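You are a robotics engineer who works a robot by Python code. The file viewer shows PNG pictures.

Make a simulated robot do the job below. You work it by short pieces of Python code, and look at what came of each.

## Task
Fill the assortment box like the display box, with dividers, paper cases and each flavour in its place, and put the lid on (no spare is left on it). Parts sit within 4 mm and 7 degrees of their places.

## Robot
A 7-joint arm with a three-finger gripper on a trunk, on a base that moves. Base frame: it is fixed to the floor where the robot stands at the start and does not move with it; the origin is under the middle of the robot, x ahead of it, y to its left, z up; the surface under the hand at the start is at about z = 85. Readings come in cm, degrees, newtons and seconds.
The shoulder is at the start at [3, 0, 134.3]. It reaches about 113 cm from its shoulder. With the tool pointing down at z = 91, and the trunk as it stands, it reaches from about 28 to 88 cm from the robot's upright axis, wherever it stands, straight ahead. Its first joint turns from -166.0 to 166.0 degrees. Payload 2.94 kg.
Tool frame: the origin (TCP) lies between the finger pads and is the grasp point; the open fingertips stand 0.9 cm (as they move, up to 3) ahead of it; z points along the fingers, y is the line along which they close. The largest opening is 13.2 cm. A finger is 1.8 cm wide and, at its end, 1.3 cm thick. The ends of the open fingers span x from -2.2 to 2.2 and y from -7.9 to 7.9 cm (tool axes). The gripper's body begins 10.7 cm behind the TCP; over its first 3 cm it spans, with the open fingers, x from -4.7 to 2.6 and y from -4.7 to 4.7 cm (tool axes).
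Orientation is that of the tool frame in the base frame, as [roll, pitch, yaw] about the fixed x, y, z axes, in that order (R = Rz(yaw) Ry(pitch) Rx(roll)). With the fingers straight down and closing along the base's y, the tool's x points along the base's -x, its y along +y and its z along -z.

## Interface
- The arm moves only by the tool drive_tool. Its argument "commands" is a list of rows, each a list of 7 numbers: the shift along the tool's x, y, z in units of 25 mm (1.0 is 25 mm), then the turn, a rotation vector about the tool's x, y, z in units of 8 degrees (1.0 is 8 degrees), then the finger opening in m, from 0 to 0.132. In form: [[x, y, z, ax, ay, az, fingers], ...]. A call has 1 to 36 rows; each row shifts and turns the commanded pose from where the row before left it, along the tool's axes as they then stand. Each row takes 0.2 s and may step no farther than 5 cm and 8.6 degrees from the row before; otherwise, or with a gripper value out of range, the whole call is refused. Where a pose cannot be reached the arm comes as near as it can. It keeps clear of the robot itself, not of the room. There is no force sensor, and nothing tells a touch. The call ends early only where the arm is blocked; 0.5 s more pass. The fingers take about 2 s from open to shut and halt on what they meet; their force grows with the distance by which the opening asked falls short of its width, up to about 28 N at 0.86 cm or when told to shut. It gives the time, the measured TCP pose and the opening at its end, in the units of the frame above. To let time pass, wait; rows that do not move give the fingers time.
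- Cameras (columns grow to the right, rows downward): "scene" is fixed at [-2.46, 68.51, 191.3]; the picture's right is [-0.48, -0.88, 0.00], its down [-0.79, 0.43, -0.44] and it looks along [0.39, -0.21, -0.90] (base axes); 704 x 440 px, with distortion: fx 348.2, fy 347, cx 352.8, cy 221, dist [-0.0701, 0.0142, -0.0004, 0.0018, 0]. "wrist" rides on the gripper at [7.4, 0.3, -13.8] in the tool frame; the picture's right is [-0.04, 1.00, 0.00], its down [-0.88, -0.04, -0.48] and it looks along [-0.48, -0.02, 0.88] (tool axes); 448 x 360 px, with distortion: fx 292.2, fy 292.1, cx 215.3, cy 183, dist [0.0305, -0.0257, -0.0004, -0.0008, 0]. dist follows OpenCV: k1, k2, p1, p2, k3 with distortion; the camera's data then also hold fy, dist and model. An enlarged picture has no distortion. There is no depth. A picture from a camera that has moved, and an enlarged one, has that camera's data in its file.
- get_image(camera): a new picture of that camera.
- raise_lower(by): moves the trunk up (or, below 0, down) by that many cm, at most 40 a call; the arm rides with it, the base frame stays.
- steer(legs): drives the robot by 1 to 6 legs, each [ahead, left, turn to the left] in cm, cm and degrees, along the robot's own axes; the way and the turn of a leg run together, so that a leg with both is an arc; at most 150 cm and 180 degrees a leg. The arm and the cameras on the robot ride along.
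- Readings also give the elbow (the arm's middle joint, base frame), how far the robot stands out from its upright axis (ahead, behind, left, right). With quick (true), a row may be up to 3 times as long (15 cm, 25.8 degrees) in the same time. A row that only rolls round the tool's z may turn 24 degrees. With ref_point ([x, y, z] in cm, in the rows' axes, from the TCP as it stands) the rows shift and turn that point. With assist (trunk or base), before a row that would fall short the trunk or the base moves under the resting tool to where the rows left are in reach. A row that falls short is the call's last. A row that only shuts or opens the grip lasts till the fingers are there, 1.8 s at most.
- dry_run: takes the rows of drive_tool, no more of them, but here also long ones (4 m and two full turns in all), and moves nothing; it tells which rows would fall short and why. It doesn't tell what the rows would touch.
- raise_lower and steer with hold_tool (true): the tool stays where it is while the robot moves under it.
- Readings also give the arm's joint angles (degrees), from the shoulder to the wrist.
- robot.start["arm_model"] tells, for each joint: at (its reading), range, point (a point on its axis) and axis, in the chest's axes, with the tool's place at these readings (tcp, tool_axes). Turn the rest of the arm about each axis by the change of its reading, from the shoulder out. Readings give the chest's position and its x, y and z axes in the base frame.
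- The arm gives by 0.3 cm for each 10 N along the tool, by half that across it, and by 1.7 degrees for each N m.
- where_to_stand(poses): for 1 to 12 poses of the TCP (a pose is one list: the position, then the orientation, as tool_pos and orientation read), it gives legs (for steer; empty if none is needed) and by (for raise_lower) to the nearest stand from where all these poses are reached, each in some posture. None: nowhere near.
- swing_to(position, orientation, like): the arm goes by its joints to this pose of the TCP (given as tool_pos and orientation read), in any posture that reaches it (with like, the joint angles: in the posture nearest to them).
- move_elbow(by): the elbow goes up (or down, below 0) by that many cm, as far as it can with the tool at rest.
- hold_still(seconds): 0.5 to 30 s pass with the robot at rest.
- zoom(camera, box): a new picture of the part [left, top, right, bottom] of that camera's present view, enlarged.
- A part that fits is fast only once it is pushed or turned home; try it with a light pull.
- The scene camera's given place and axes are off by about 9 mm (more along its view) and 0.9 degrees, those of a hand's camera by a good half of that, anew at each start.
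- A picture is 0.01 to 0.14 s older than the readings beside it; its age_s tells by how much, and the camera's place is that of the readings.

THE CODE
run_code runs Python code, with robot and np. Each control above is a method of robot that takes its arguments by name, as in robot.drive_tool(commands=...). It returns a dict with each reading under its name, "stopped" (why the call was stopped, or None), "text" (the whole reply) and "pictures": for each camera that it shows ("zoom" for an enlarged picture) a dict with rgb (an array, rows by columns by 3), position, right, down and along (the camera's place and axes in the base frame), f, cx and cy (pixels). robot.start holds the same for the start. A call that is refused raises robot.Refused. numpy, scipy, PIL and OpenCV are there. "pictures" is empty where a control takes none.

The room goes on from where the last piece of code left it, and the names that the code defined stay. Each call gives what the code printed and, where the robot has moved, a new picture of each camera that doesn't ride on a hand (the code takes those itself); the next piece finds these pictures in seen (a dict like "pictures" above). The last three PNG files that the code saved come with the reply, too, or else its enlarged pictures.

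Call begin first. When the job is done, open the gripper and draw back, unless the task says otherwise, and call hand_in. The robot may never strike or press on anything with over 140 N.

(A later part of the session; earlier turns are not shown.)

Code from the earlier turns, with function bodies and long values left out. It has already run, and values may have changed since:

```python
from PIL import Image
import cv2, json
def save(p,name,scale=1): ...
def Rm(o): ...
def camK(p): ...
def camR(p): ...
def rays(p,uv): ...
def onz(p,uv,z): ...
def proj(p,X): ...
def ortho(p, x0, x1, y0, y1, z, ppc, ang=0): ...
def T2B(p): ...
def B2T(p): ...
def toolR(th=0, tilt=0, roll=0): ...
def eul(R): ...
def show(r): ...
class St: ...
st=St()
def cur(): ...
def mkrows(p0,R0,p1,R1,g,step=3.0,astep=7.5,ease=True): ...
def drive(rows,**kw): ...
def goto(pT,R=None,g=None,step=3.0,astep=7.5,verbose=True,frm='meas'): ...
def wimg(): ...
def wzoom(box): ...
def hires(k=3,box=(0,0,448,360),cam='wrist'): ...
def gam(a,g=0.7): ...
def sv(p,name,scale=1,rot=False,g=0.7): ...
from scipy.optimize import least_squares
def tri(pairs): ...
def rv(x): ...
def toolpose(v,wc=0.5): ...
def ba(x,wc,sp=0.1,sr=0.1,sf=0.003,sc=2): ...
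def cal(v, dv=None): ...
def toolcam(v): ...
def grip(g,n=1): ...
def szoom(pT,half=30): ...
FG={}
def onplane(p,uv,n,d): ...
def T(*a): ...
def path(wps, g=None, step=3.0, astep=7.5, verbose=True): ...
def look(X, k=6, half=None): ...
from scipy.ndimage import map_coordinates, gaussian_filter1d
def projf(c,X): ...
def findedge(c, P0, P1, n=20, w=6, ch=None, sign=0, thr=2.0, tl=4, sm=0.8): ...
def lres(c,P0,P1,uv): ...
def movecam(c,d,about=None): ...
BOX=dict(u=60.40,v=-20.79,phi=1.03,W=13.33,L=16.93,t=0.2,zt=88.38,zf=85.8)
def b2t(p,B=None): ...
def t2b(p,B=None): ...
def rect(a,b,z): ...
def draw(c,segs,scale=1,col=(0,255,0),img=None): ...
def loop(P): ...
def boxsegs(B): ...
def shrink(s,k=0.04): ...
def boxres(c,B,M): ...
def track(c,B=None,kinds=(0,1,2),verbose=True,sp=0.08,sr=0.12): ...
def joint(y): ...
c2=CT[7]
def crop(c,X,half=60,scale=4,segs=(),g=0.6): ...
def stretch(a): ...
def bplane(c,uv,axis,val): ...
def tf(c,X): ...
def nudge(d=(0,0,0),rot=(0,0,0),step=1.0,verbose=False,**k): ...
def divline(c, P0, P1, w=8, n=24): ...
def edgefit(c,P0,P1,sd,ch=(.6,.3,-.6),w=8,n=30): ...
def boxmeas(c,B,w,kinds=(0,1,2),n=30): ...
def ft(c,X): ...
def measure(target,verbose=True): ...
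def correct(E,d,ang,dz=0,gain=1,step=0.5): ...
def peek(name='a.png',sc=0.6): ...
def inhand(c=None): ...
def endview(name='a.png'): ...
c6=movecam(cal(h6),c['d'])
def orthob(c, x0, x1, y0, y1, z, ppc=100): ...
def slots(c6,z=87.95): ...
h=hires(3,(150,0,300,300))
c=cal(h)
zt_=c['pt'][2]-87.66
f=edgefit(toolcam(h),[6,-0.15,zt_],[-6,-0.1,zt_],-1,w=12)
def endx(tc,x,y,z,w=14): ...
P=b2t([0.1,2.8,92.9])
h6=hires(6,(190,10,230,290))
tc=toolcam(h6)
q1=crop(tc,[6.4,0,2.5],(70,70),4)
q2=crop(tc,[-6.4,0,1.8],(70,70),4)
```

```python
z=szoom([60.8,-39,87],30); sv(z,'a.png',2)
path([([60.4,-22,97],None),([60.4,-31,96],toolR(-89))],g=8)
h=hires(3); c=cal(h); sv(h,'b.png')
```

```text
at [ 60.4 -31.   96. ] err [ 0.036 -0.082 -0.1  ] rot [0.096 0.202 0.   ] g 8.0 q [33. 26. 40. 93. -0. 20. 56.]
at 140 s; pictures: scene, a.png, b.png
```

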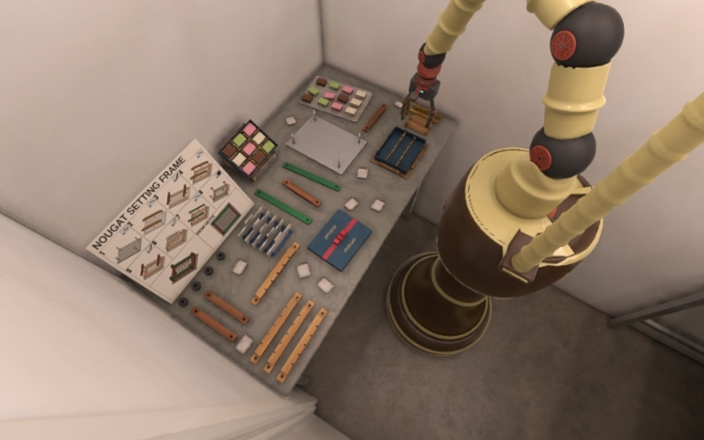

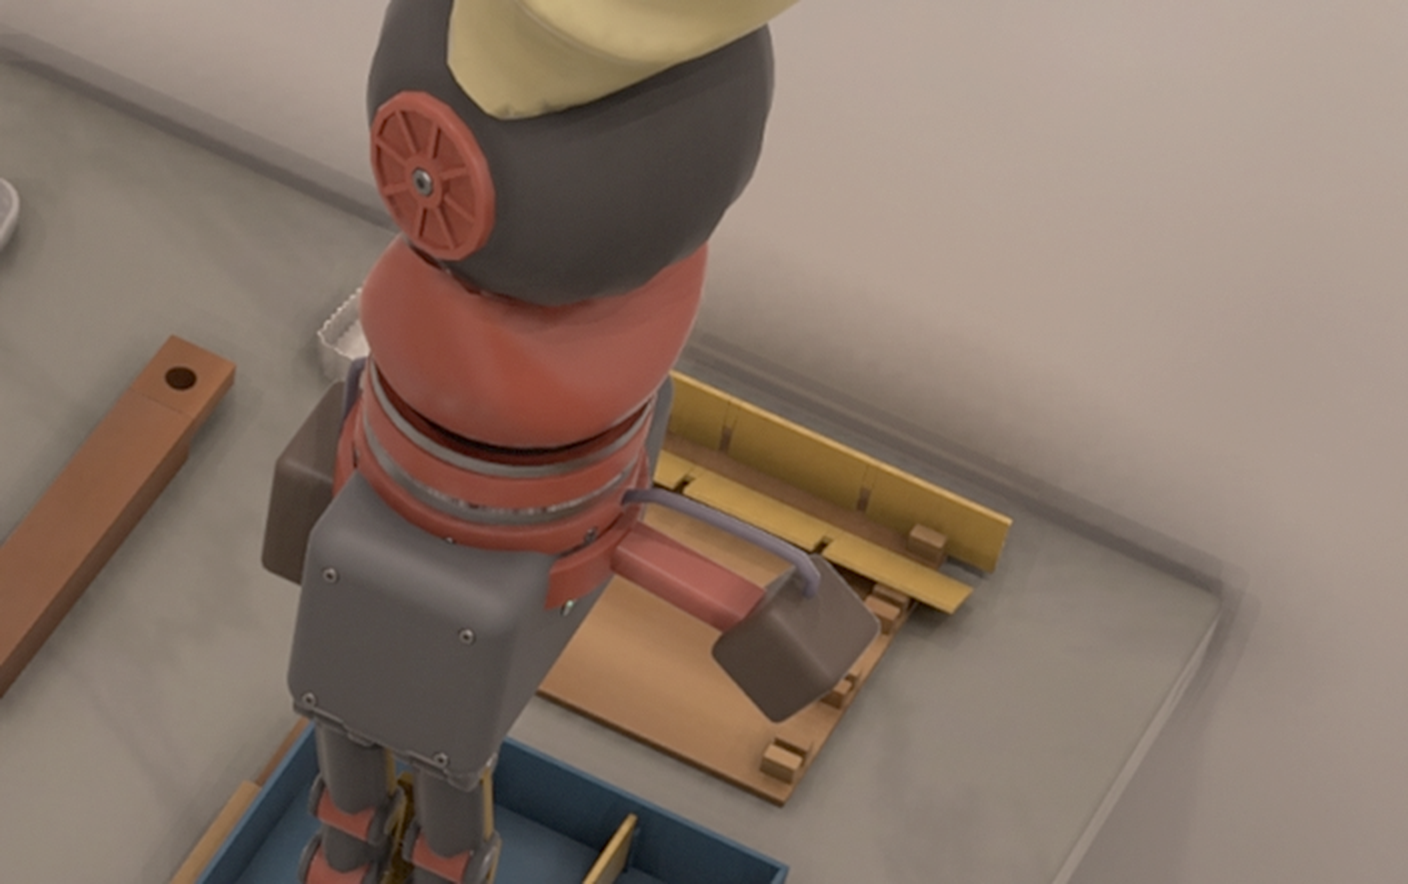

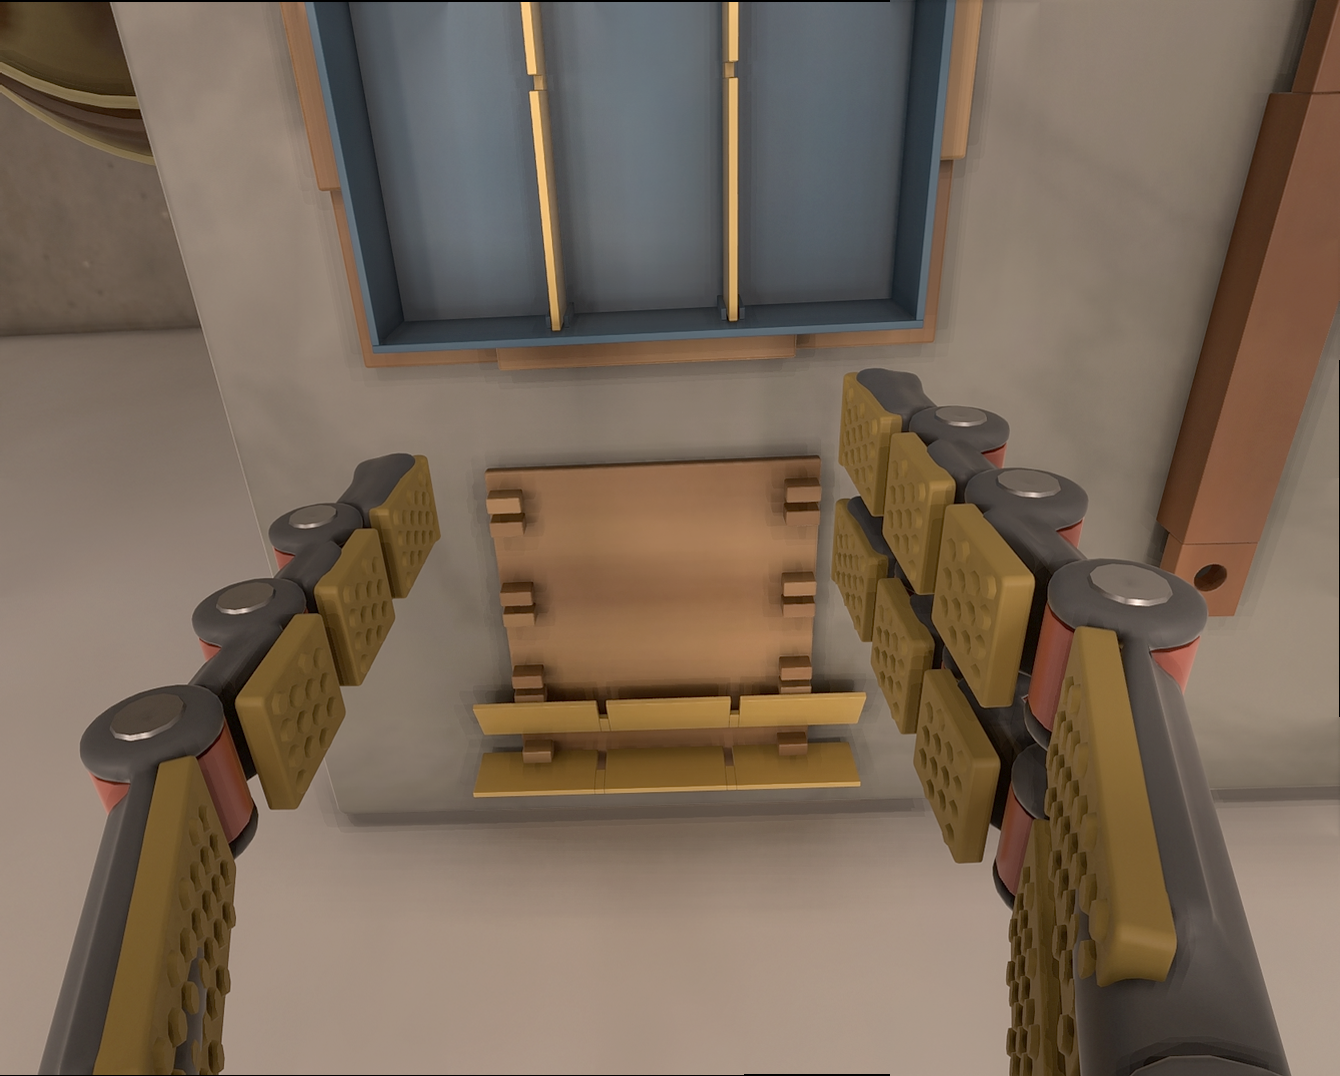

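```python
cS=track(c,verbose=True); hS=h
h6=look([[54,-41,86.5],[68,-41,86.5],[54,-45,87.7],[68,-45,87.7]],6); cS6=movecam(cal(h6),cS['d']); sv(h6,'a.png')
path([([60.4,-31,97],None)],g=3.4);
path([([58,-38,97],toolR(1)),([57.5,-41,94],None)],step=2)
h=hires(3); cS2=track(cal(h)); sv(h,'b.png')
```

```text
track d [-0.045  0.057  0.004 -0.031 -0.006 -0.199] n 161 med|r| 0.05 sides [0, 2, 3]
at [ 60.4 -31.   97. ] err [-0.12   0.089 -0.1  ] rot [0.196 0.203 0.   ] g 3.43 q [33. 24. 40. 94.  0. 21. 56.]
at [ 57.5 -41.   94. ] err [-0.056  0.237 -0.12 ] rot [ 0.1    0.002 -0.2  ] g 3.43 q [ 44.  31.  39.  87.   0.  23. -45.]
track d [-0.043 -0.056  0.055  0.013  0.033 -0.026] n 76 med|r| 0.07 sides [0, 2, 3]
at 146 s; pictures: scene, a.png, b.png
```

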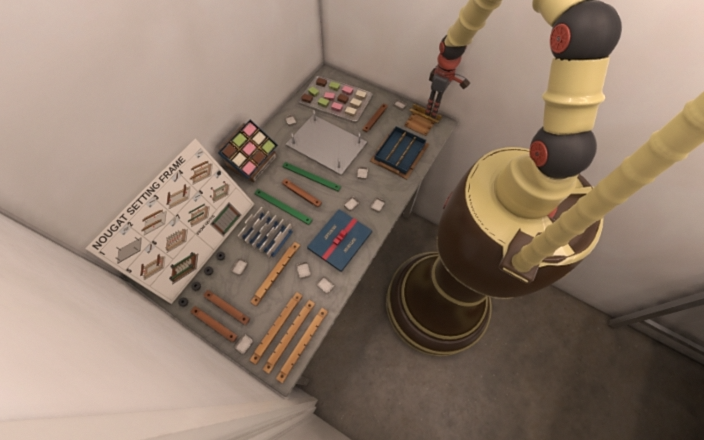

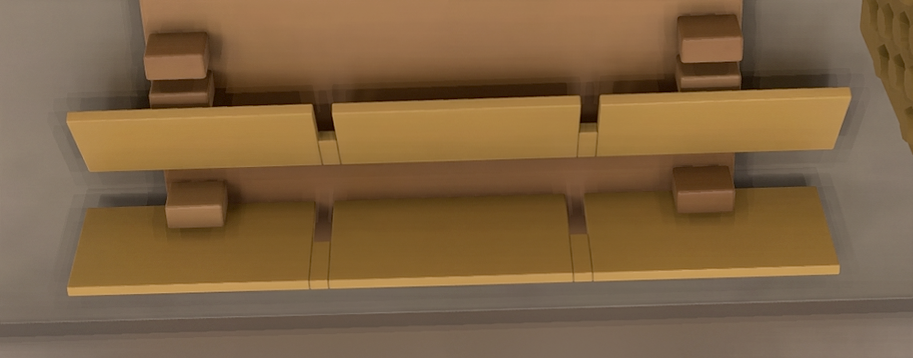

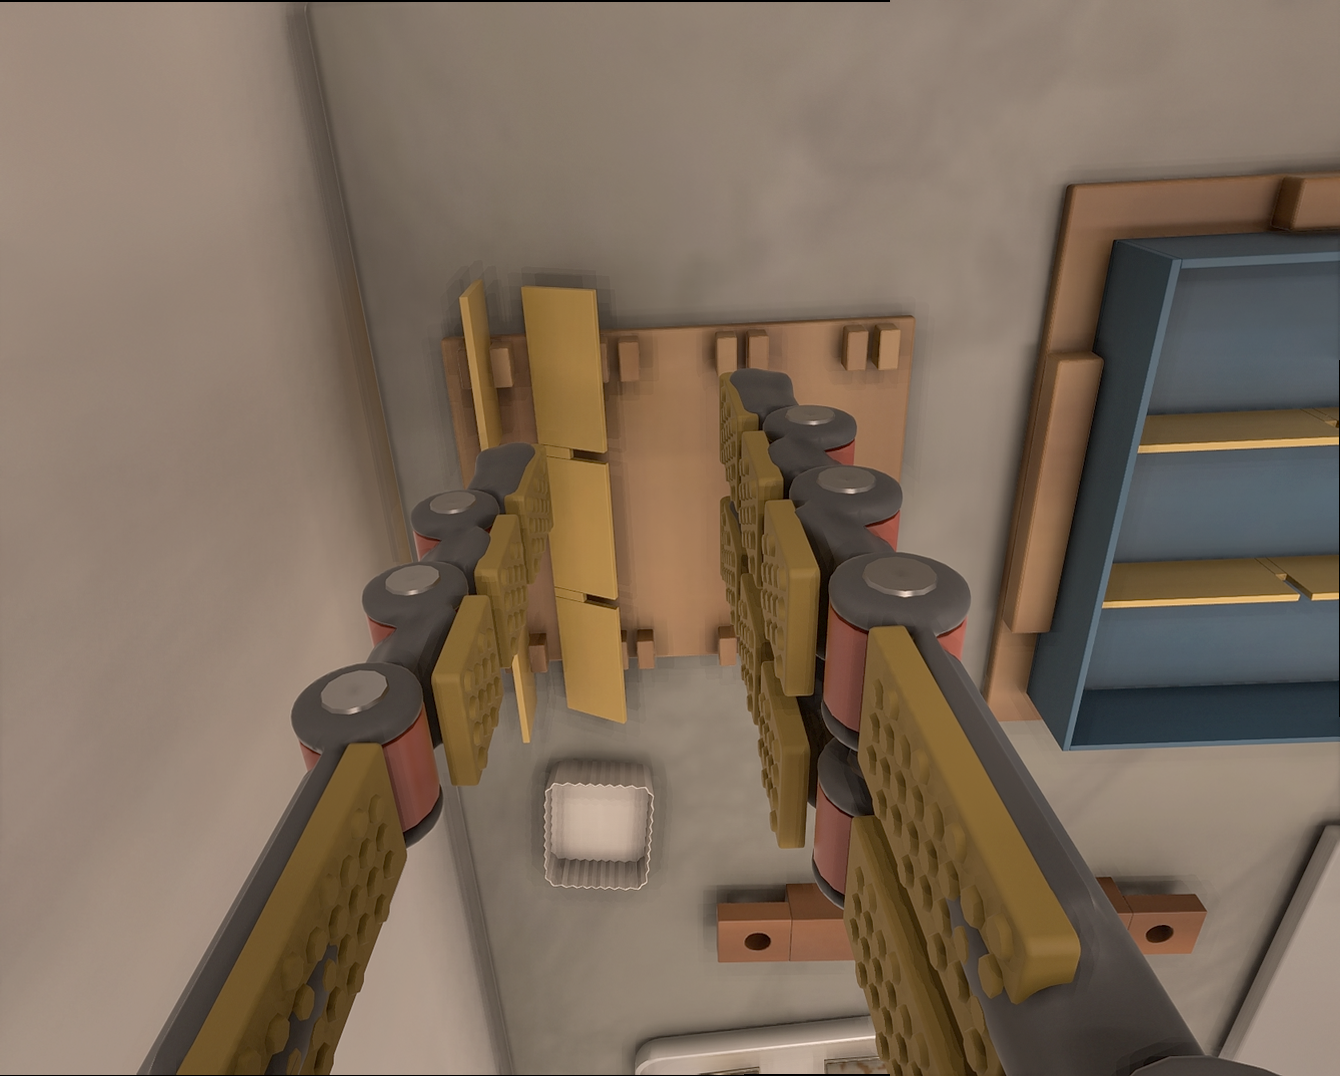

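```python
c=cS2
print('S1 slot edge near',T((cS6,(67,120)),(c,(592,291))))
print('S1 slot edge far',T((cS6,(851,95)),(c,(622,723))))
print('S1 solid edge near',T((cS6,(89,171)),(c,(522,287))))
print('S1 solid edge far',T((cS6,(835,149)),(c,(568,708))))
print('S2 top near',T((cS6,(68,295)),(c,(460,297))))
print('S2 top far',T((cS6,(840,274)),(c,(525,742))))
print('peg L1 near, +v peg corner',T((cS,(487,499)),(c,(898,331))))
print('peg S1 +v',T((cS6,(146,58)),(c,(636,343))), T((cS6,(744,39)),(c,(655,643))))
print('rack corner',T((cS,(486,471)),(c,(914,319))))
print('case1 rim',T((c2,(951,836)),(c,(548,787))),T((c2,(972,757)),(c,(650,785))))
print(onz(c,[(548,787),(650,785),(648,888),(549,887)],87.0))
```

```text
S1 slot edge near (array([ 54.525, -41.879,  86.681]), array([0., 0.]))
S1 slot edge far (array([ 67.355, -41.689,  86.666]), array([0.02, 0.02]))
S1 solid edge near (array([ 54.548, -43.629,  85.87 ]), array([0., 0.]))
S1 solid edge far (array([ 67.377, -43.402,  85.901]), array([0.01, 0.01]))
S2 top near (array([ 54.368, -44.782,  87.654]), array([0.01, 0.01]))
S2 top far (array([ 67.168, -44.507,  87.716]), array([0.02, 0.02]))
peg L1 near, +v peg corner (array([ 55.764, -34.504,  86.303]), array([0.02, 0.02]))
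peg S1 +v (array([ 55.876, -40.897,  86.349]), array([0., 0.])) (array([ 65.413, -40.807,  85.863]), array([0.35, 0.35]))
rack corner (array([ 55.671, -33.929,  85.556]), array([0.01, 0.01]))
case1 rim (array([ 69.977, -44.154,  86.51 ]), array([0.03, 0.03])) (array([ 70.254, -40.931,  86.294]), array([0.03, 0.03]))
[[ 69.56  -44.085  87.   ]
 [ 69.562 -40.907  87.   ]
 [ 74.118 -41.091  87.   ]
 [ 73.986 -44.405  87.   ]]
at 146 s; pictures: none, as the robot has not moved
```

```python
path([([60.4,-30,98],None),([60.9,-30,97],toolR(-89))],step=2)
ims=[]
for g in (13.2,12.8,12.5):
    print(grip(g,2)); hl=hires(4,(20,140,110,250)); hr=hires(4,(320,120,400,250)); FG[g]=(hl,hr)
    ql=crop(toolcam(hl),[0,-6.5,-0.3],(110,150),1.5); qr=crop(toolcam(hr),[0,6.5,-0.3],(110,220),1.5)
    FG[g]=(ql,qr)
    ims.append(np.vstack([ql['rgb'],qr['rgb']]))
sv(np.hstack(ims),'a.png')
z=szoom([60.9,-30,104],37); sv(z,'b.png',1.5)
```

```text
at [ 60.9 -30.   97. ] err [-0.172  0.123  0.01 ] rot [-0.202  0.096 -0.   ] g 3.43 q [32. 24. 41. 94. -0. 21. 57.]
13.15
12.74
12.47
at 155 s; pictures: scene, a.png, b.png
```

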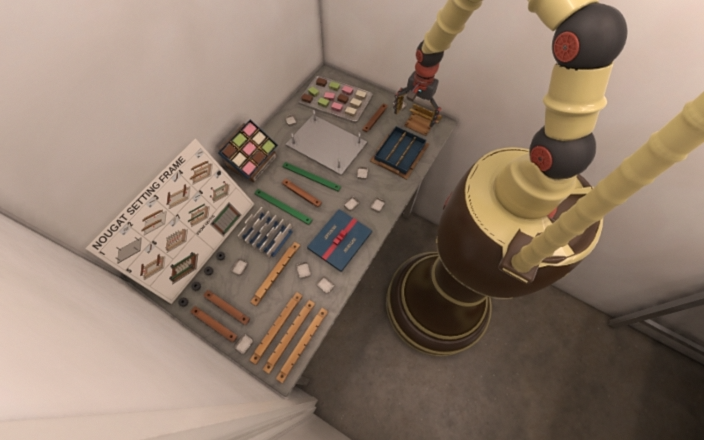

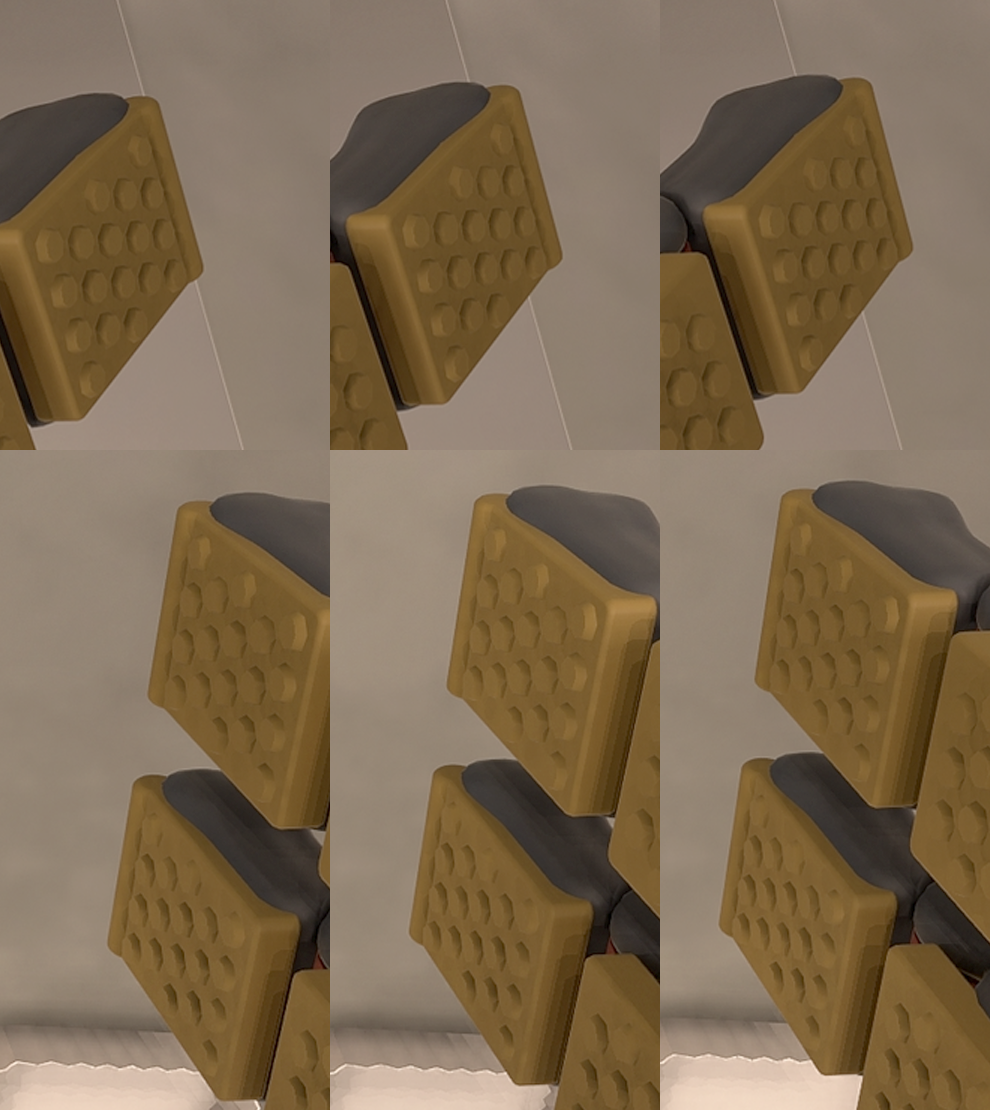

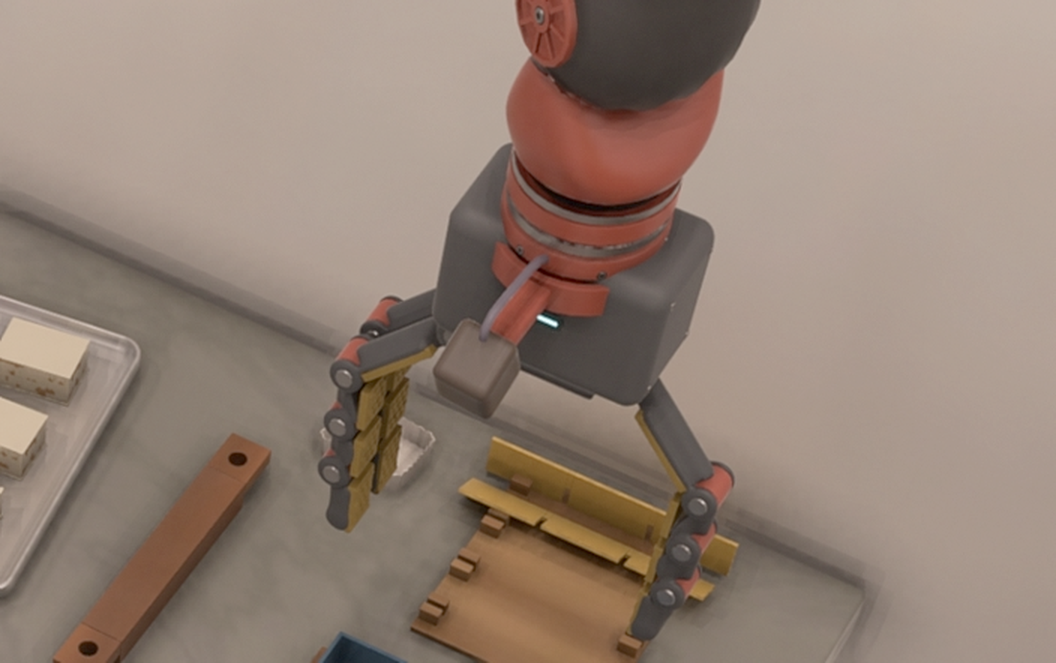

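```python
pts={13.2:dict(l=[(158,99),(204,272),(22,228),(82,420)],r=[(178,505),(148,702),(133,778),(107,950),(318,612),(277,828)]),
12.8:dict(l=[(518,88),(563,264),(383,213),(444,404)],r=[(475,498),(446,693),(435,769),(409,941),(612,598),(572,815)]),
12.5:dict(l=[(868,80),(913,254),(740,207),(798,393)],r=[(783,492),(755,688),(743,761),(719,932),(913,592),(873,806)])}
for i,(g,d) in enumerate(pts.items()):
    ql,qr=FG[g]; L_=np.array(d['l'])-[330*i,0]; R_=np.array(d['r'])-[330*i,450]
    print(g); print(onplane(ql,L_,[0,1,0],-g/2-0.05).round(2).tolist()); print(onplane(qr,R_,[0,1,0],g/2-0.05).round(2).tolist())
    print(' by x:',[onplane(ql,[p],[1,0,0],x_)[0].round(2).tolist() for p,x_ in zip(L_,(.87,-.87,.87,-.87))]); print('      ',[onplane(qr,[p],[1,0,0],x_)[0].round(2).tolist() for p,x_ in zip(R_,(2.17,.43,-.43,-2.17,2.17,.43))])
```

```text
13.2
[[0.87, -6.65, 0.47], [-0.92, -6.65, 0.46], [0.99, -6.65, -2.12], [-0.77, -6.65, -2.14]]
[[2.2, 6.55, 0.47], [0.41, 6.55, 0.42], [-0.38, 6.55, 0.47], [-2.2, 6.55, 0.42], [2.28, 6.55, -2.14], [0.57, 6.55, -2.2]]
 by x: [[0.87, -6.65, 0.46], [-0.87, -6.61, 0.37], [0.87, -6.79, -1.9], [-0.87, -6.74, -2.0]]
       [[2.17, 6.59, 0.56], [0.43, 6.53, 0.37], [-0.43, 6.59, 0.57], [-2.17, 6.53, 0.37], [2.17, 6.69, -1.87], [0.43, 6.68, -1.95]]
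12.8
[[0.88, -6.45, 0.66], [-0.95, -6.45, 0.65], [1.04, -6.45, -2.0], [-0.74, -6.45, -1.97]]
[[2.2, 6.35, 0.68], [0.39, 6.35, 0.65], [-0.36, 6.35, 0.63], [-2.21, 6.35, 0.61], [2.34, 6.35, -1.99], [0.61, 6.35, -2.04]]
 by x: [[0.87, -6.46, 0.68], [-0.87, -6.38, 0.5], [0.87, -6.65, -1.66], [-0.87, -6.56, -1.78]]
       [[2.17, 6.39, 0.77], [0.43, 6.32, 0.57], [-0.43, 6.4, 0.76], [-2.17, 6.32, 0.54], [2.17, 6.56, -1.58], [0.43, 6.51, -1.73]]
12.5
[[0.9, -6.3, 0.77], [-0.93, -6.3, 0.79], [1.02, -6.3, -1.87], [-0.73, -6.3, -1.84]]
[[2.23, 6.2, 0.79], [0.4, 6.2, 0.76], [-0.35, 6.2, 0.79], [-2.2, 6.2, 0.75], [2.34, 6.2, -1.86], [0.6, 6.2, -1.87]]
 by x: [[0.87, -6.34, 0.85], [-0.87, -6.25, 0.68], [0.87, -6.47, -1.58], [-0.87, -6.42, -1.63]]
       [[2.17, 6.26, 0.95], [0.43, 6.17, 0.7], [-0.43, 6.26, 0.94], [-2.17, 6.18, 0.71], [2.17, 6.4, -1.44], [0.43, 6.35, -1.57]]
at 155 s; pictures: none, as the robot has not moved
```

```python
grip(13.2,2)
path([([61.1,-42.6,94],toolR(-89.06))],step=2); path([([61.1,-42.6,89.2],None)],step=1)
def pnp(c,X,uv,sp=0.08,sr=0.12,px=1.0):
    X=np.asarray(X,float); uv=np.asarray(uv,float)
    s=least_squares(lambda d:np.r_[((projf(movecam(c,d),X)-uv)/px).ravel(),d[:3]/sp,d[3:]/sr],np.zeros(6),x_scale=0.05)
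    q=movecam(c,s.x); q['d']=s.x; print('pnp d',s.x,'res',np.abs(projf(q,X)-uv).max().round(2)); return q
S1=np.array([[54.535,-41.879,86.675],[67.355,-41.68,86.675],[67.38,-43.415,85.885],[54.56,-43.62,85.885]])
h=hires(3,(0,0,448,260)); c=cal(h)
Image.fromarray(draw(c,loop(S1))).save('a.png'); print(c['pt'],tf(c,S1))
z=szoom([60.9,-42,97],37); sv(z,'b.png',1.5)
```

```text
at [ 61.1 -42.6  94. ] err [ 0.001  0.13  -0.07 ] rot [-0.002  0.1    0.06 ] g 13.17 q [43. 35. 37. 82.  0. 26. 46.]
at [ 61.1 -42.6  89.2] err [-0.07   0.067  0.02 ] rot [-0.1   -0.002 -0.14 ] g 13.17 q [43. 40. 38. 78. -0. 24. 46.]
[ 61.028 -42.525  89.183] [[ 0.746 -6.482  2.509]
 [ 0.757  6.34   2.504]
 [-0.977  6.34   3.297]
 [-0.994 -6.482  3.302]]
at 160 s; pictures: scene, a.png, b.png
```

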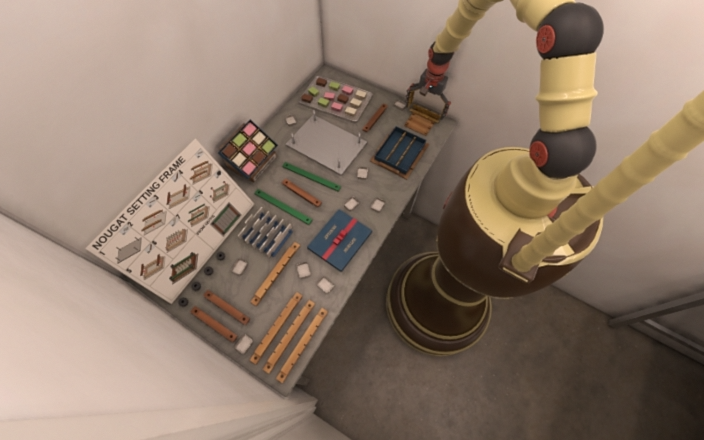

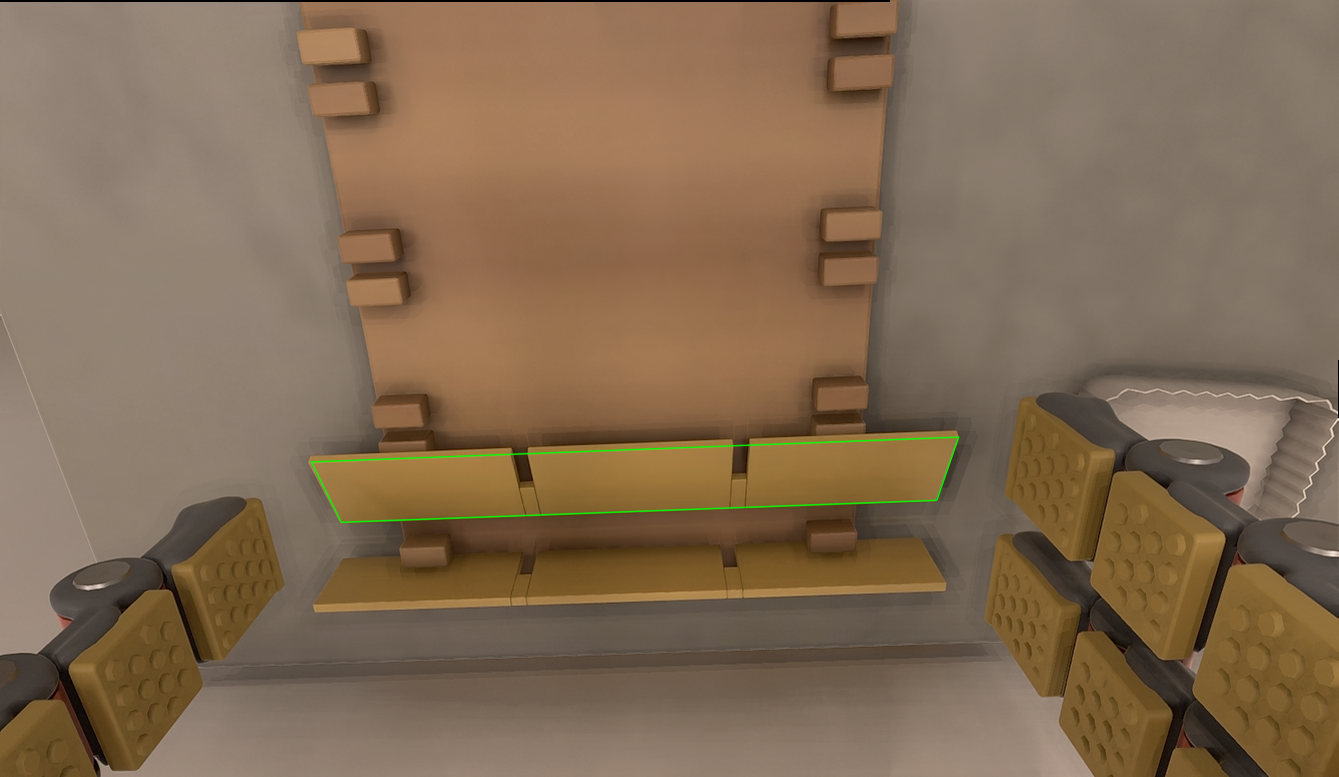

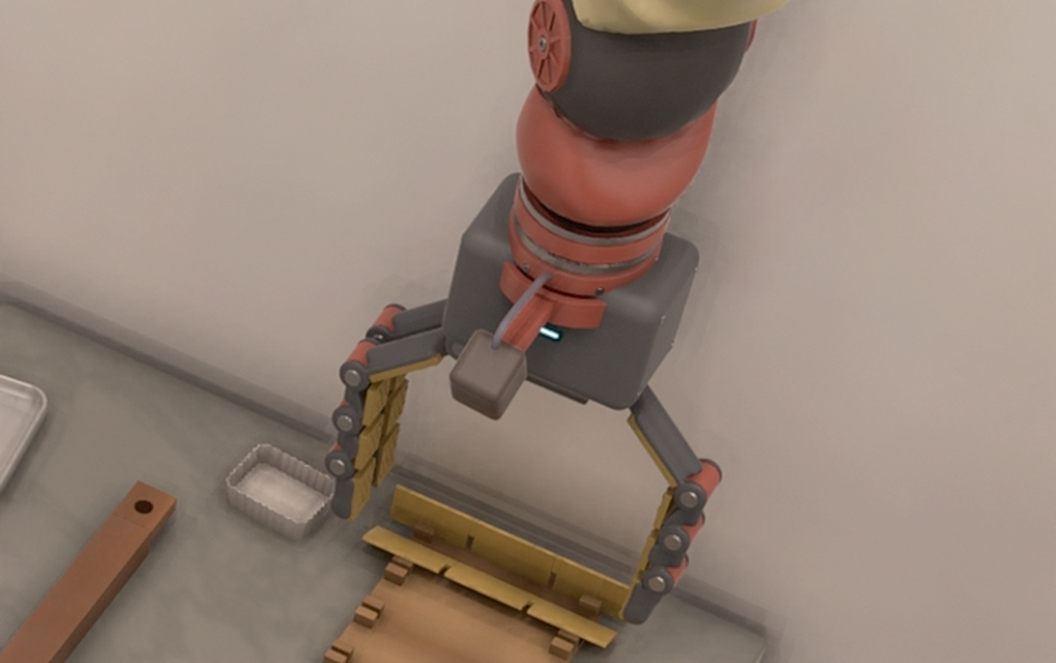

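```python
def trk(c,segs,ws=(10,4,3),ch=(0,1,-1),sp=0.08,sr=0.12,n=12,verbose=True):
    d=np.zeros(6); k=c['f']/880
    if '_f' not in c: c['_f']=np.asarray(c['rgb']).astype(np.float32)
    for w in ws:
        q=movecam(c,d); M=[(s,findedge(q,*s,n,w*k,ch=ch,thr=2)[:,1:]) for s in segs]; M=[m for m in M if len(m[1])]
        res=lambda d:np.concatenate([lres(movecam(c,d),*s,uv) for s,uv in M])
        d=least_squares(lambda d:np.r_[(lambda r:np.sign(r)*np.sqrt(np.log1p((r/(1.0*k))**2)))(res(d)),d[:3]/sp,d[3:]/sr],d,x_scale=0.05).x
    q=movecam(c,d); q['d']=d
    if verbose: print('trk d',d,'n',[len(m[1]) for m in M],'med %.2f'%np.median(np.abs(res(d))))
    return q
S1segs=[shrink(s,0.1) for s in loop(S1)[1:]]+[shrink((S1[0]+[0,0.08,-0.173],S1[1]+[0,0.08,-0.173]),0.03)]
c=trk(c,S1segs); print(tf(c,S1))
nudge([0,-0.05,-1.4],step=0.5)
h=hires(3,(0,100,448,220)); c=trk(cal(h),S1segs); print(c['pt'],tf(c,S1))
Image.fromarray(draw(c,S1segs)).save('a.png')
```

```text
trk d [ 0.024  0.    -0.038 -0.01  -0.009 -0.025] n [12, 12, 12, 12] med 0.10
[[ 0.744 -6.506  2.47 ]
 [ 0.76   6.315  2.467]
 [-0.974  6.316  3.26 ]
 [-0.996 -6.506  3.264]]
trk d [ 0.022 -0.059 -0.075 -0.038 -0.013 -0.032] n [12, 12, 12, 12] med 0.15
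[ 61.027 -42.568  87.706] [[ 0.784 -6.482  1.031]
 [ 0.799  6.34   1.027]
 [-0.934  6.34   1.821]
 [-0.955 -6.481  1.825]]
at 161 s; pictures: scene, a.png
```

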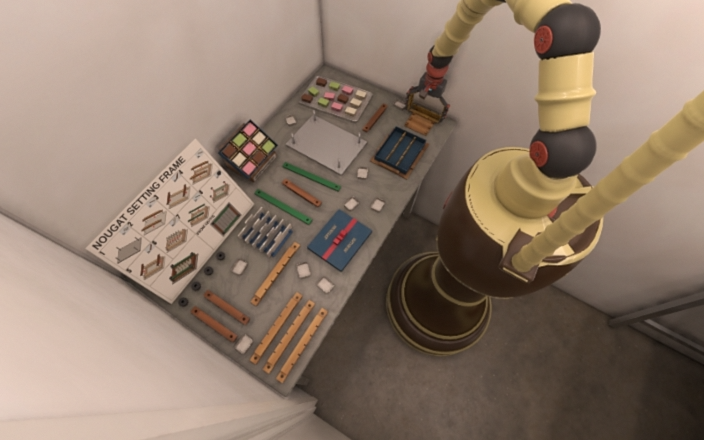

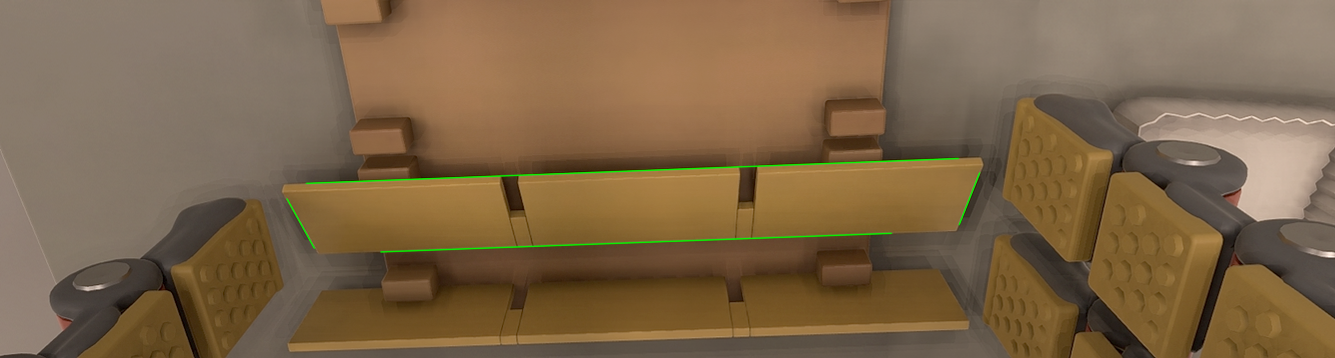

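```python
nudge([0,0,-0.8],step=0.3)
h=hires(3,(0,100,448,220)); c=trk(cal(h),S1segs); print(c['pt'],tf(c,S1))
nudge([0,0,-(c['pt'][2]-86.22)],step=0.3)
h=hires(3,(0,100,448,220)); c=trk(cal(h),S1segs); print(c['pt'],tf(c,S1))
Image.fromarray(draw(c,S1segs)).save('a.png')
z=szoom([60.9,-42,87],20); sv(z,'b.png',1.5)
```

```text
trk d [ 0.068 -0.036 -0.03  -0.049 -0.052 -0.095] n [12, 12, 12, 12] med 0.16
[ 61.037 -42.567  86.883] [[ 0.786 -6.491  0.21 ]
 [ 0.792  6.331  0.204]
 [-0.942  6.33   0.997]
 [-0.954 -6.492  1.003]]
trk d [ 0.078 -0.055  0.03  -0.063 -0.06  -0.109] n [12, 12, 12, 12] med 0.23
[ 61.068 -42.592  86.256] [[ 0.809 -6.522 -0.418]
 [ 0.817  6.3   -0.423]
 [-0.917  6.299  0.37 ]
 [-0.93  -6.523  0.376]]
at 164 s; pictures: scene, a.png, b.png
```

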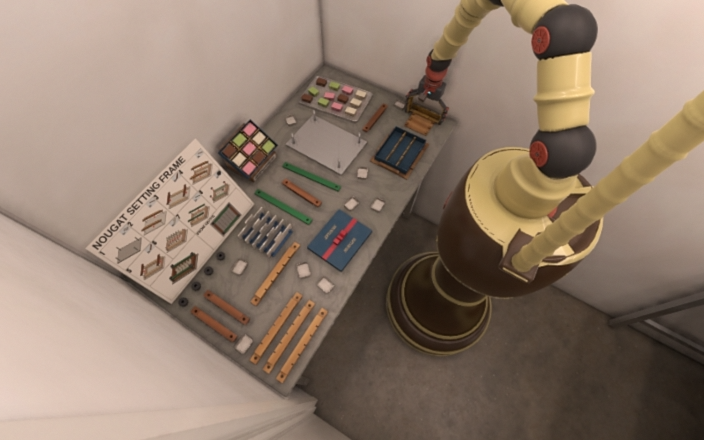

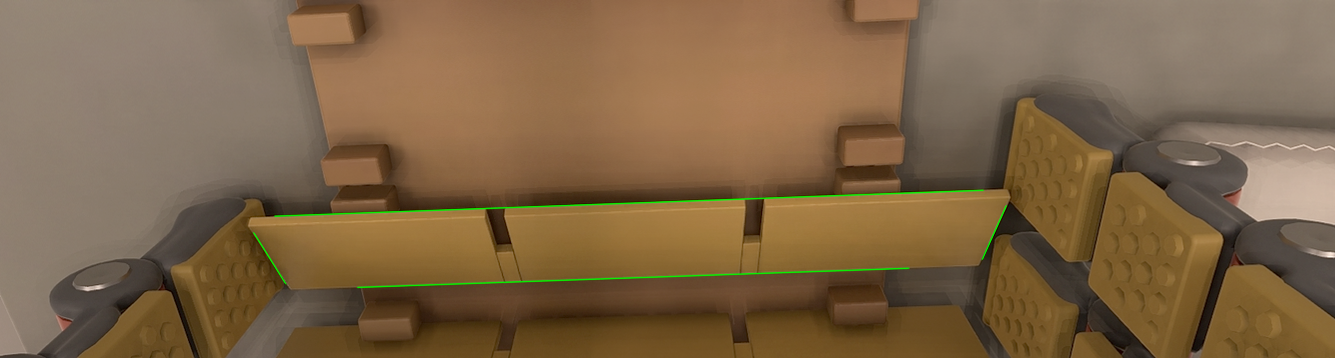

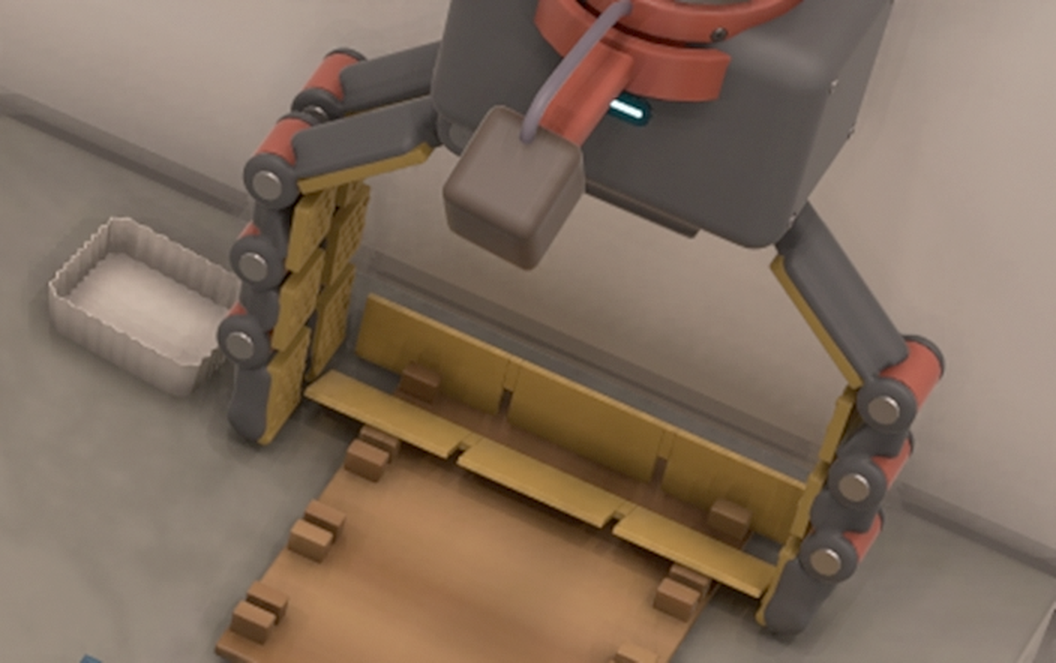

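```python
nudge([-0.04,0,-0.12],step=0.3)
h=hires(3,(0,100,448,220)); c=trk(cal(h),S1segs); print(c['pt'],tf(c,S1))
print(grip(12.3,3))
h1=hires(3,(0,100,448,220))
nudge([0,0,0.35],step=0.15); print(st.last['grip_width'])
h2=hires(3,(0,100,448,220))
r=robot.hold_still(seconds=3); print(r['grip_width'])
h3=hires(3,(0,100,448,220))
sv(np.vstack([h1['rgb'],h2['rgb'],h3['rgb']]),'a.png')
```

```text
trk d [-0.062  0.006 -0.037 -0.067 -0.063 -0.141] n [12, 12, 12, 12] med 0.28
[ 60.991 -42.575  86.158] [[ 0.794 -6.445 -0.517]
 [ 0.796  6.376 -0.521]
 [-0.937  6.375  0.274]
 [-0.945 -6.447  0.277]]
12.84
12.84
12.84
at 170 s; pictures: scene, a.png
```

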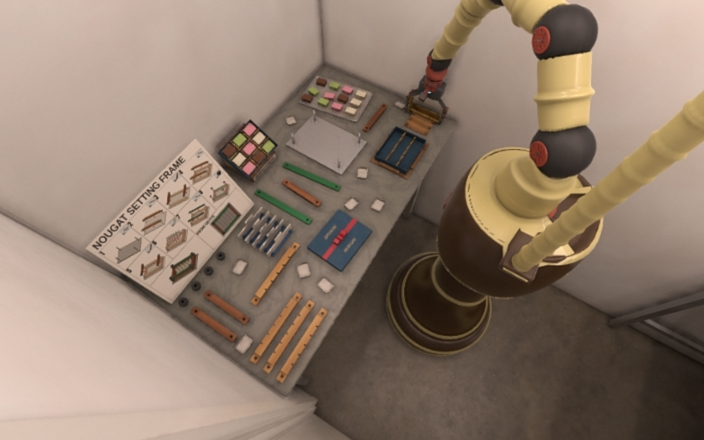

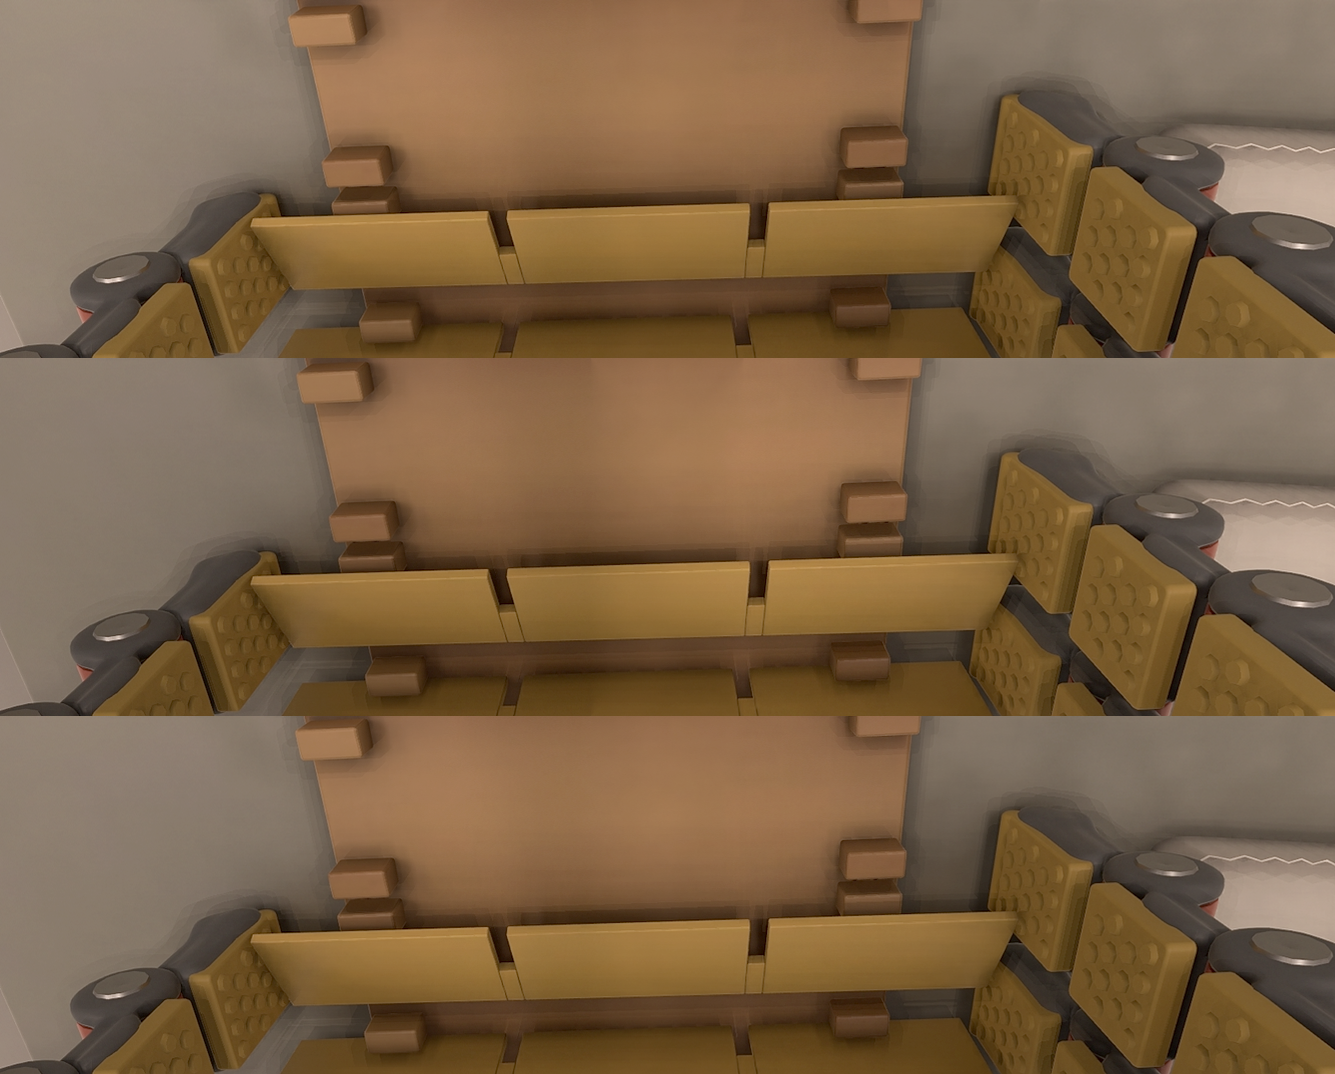

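```python
nudge([0,0.15,1.0],step=0.3); nudge([0,0.5,3],step=1); print(st.last['grip_width'])
path([([61,-30,96],None)],step=2)
r=robot.steer(legs=[[-12,0,0]],hold_tool=True); st.last=r; print(r['text'])
st.p,st.R=cur()
def longrows(wps,g=None):
    rows=[]; p0,R0=st.p,st.R
    for pT,R in wps:
        p1=T2B(pT); R1=R0 if R is None else R
        rows+=mkrows(p0,R0,p1,R1,st.g if g is None else g/100,12,25,ease=False); p0,R0=p1,R1
    return rows
CH=b2t([-4.56,6.36,88.57]); print(CH)
r=robot.dry_run(commands=longrows([([58,-20,96],toolR(20)),(CH+[0,0,6],toolR(136)),(CH+[0,0,3],toolR(136,-24.5)),(CH,None),(CH+[0,0,4],toolR(136,15)),(CH+[0,0,3],toolR(136,55)),(CH,None)])); print(r['text'])
```

```text
12.84
at [ 61. -30.  96.] err [-0.061  0.129 -0.24 ] rot [-0.103  0.198 -0.04 ] g 12.84 q [32. 25. 41. 93. -0. 20. 57.]
t: 178.0
tool_pos: [67.73, 4.66, 95.92]
orientation: [-179.8, 0.0, 120.9]
grip_width: 12.84
joint angles: [26.0, 36.1, 34.6, 78.3, -0.1, 30.8, 63.0]
elbow: [42.33, 2.52, 156.25]
trunk travel left (down, up): [-41.1, 12.9]
robot x, y, heading: [4.35, -0.83, 29.8]
stands out: [66.7, 29.9, 29.4, 32.7]
chest position: [4.97, -0.89, 134.66]
chest axes: [[0.8667, 0.4988, -0.0057], [-0.4988, 0.8667, 0.0013], [0.0056, 0.0017, 1.0]]
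[ 55.706 -14.638  88.57 ]
every row is in reach
at 178 s; pictures: scene
```

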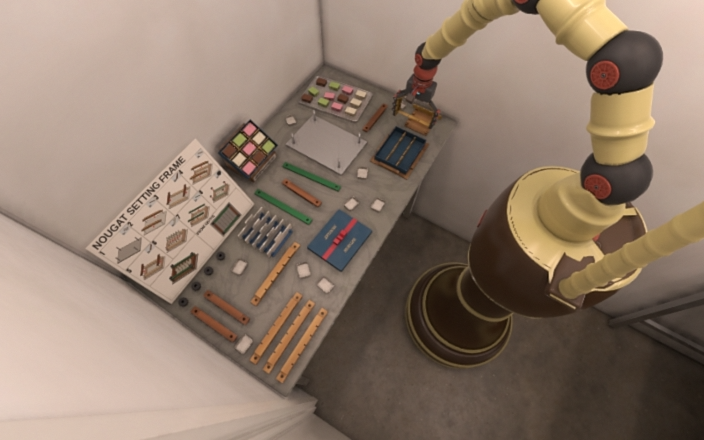

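```python
path([([58,-20,96],toolR(20)),(CH+[0,0,6],toolR(136))],step=2,astep=6)
path([(CH+[0,0,2.0],toolR(136,-24.5))],step=1,astep=4)
h=hires(3); c=track(cal(h)); sv(h,'a.png'); print(t2b(c['pt']))
```

```text
at [ 55.706 -14.638  94.57 ] err [-0.156  0.095 -0.16 ] rot [-0.213  0.067 -0.2  ] g 12.84 q [  13.   27.   42.   92.   -0.   20. -149.]
at [ 55.706 -14.638  90.57 ] err [-0.122 -0.167 -0.16 ] rot [0.  0.  0.1] g 12.84 q [  19.   45.   35.   75.   14.   48. -166.]
track d [-0.014 -0.058  0.108 -0.071  0.044 -0.092] n 146 med|r| 0.14 sides [0, 1]
[-4.718  6.208 90.469]
at 190 s; pictures: scene, a.png
```

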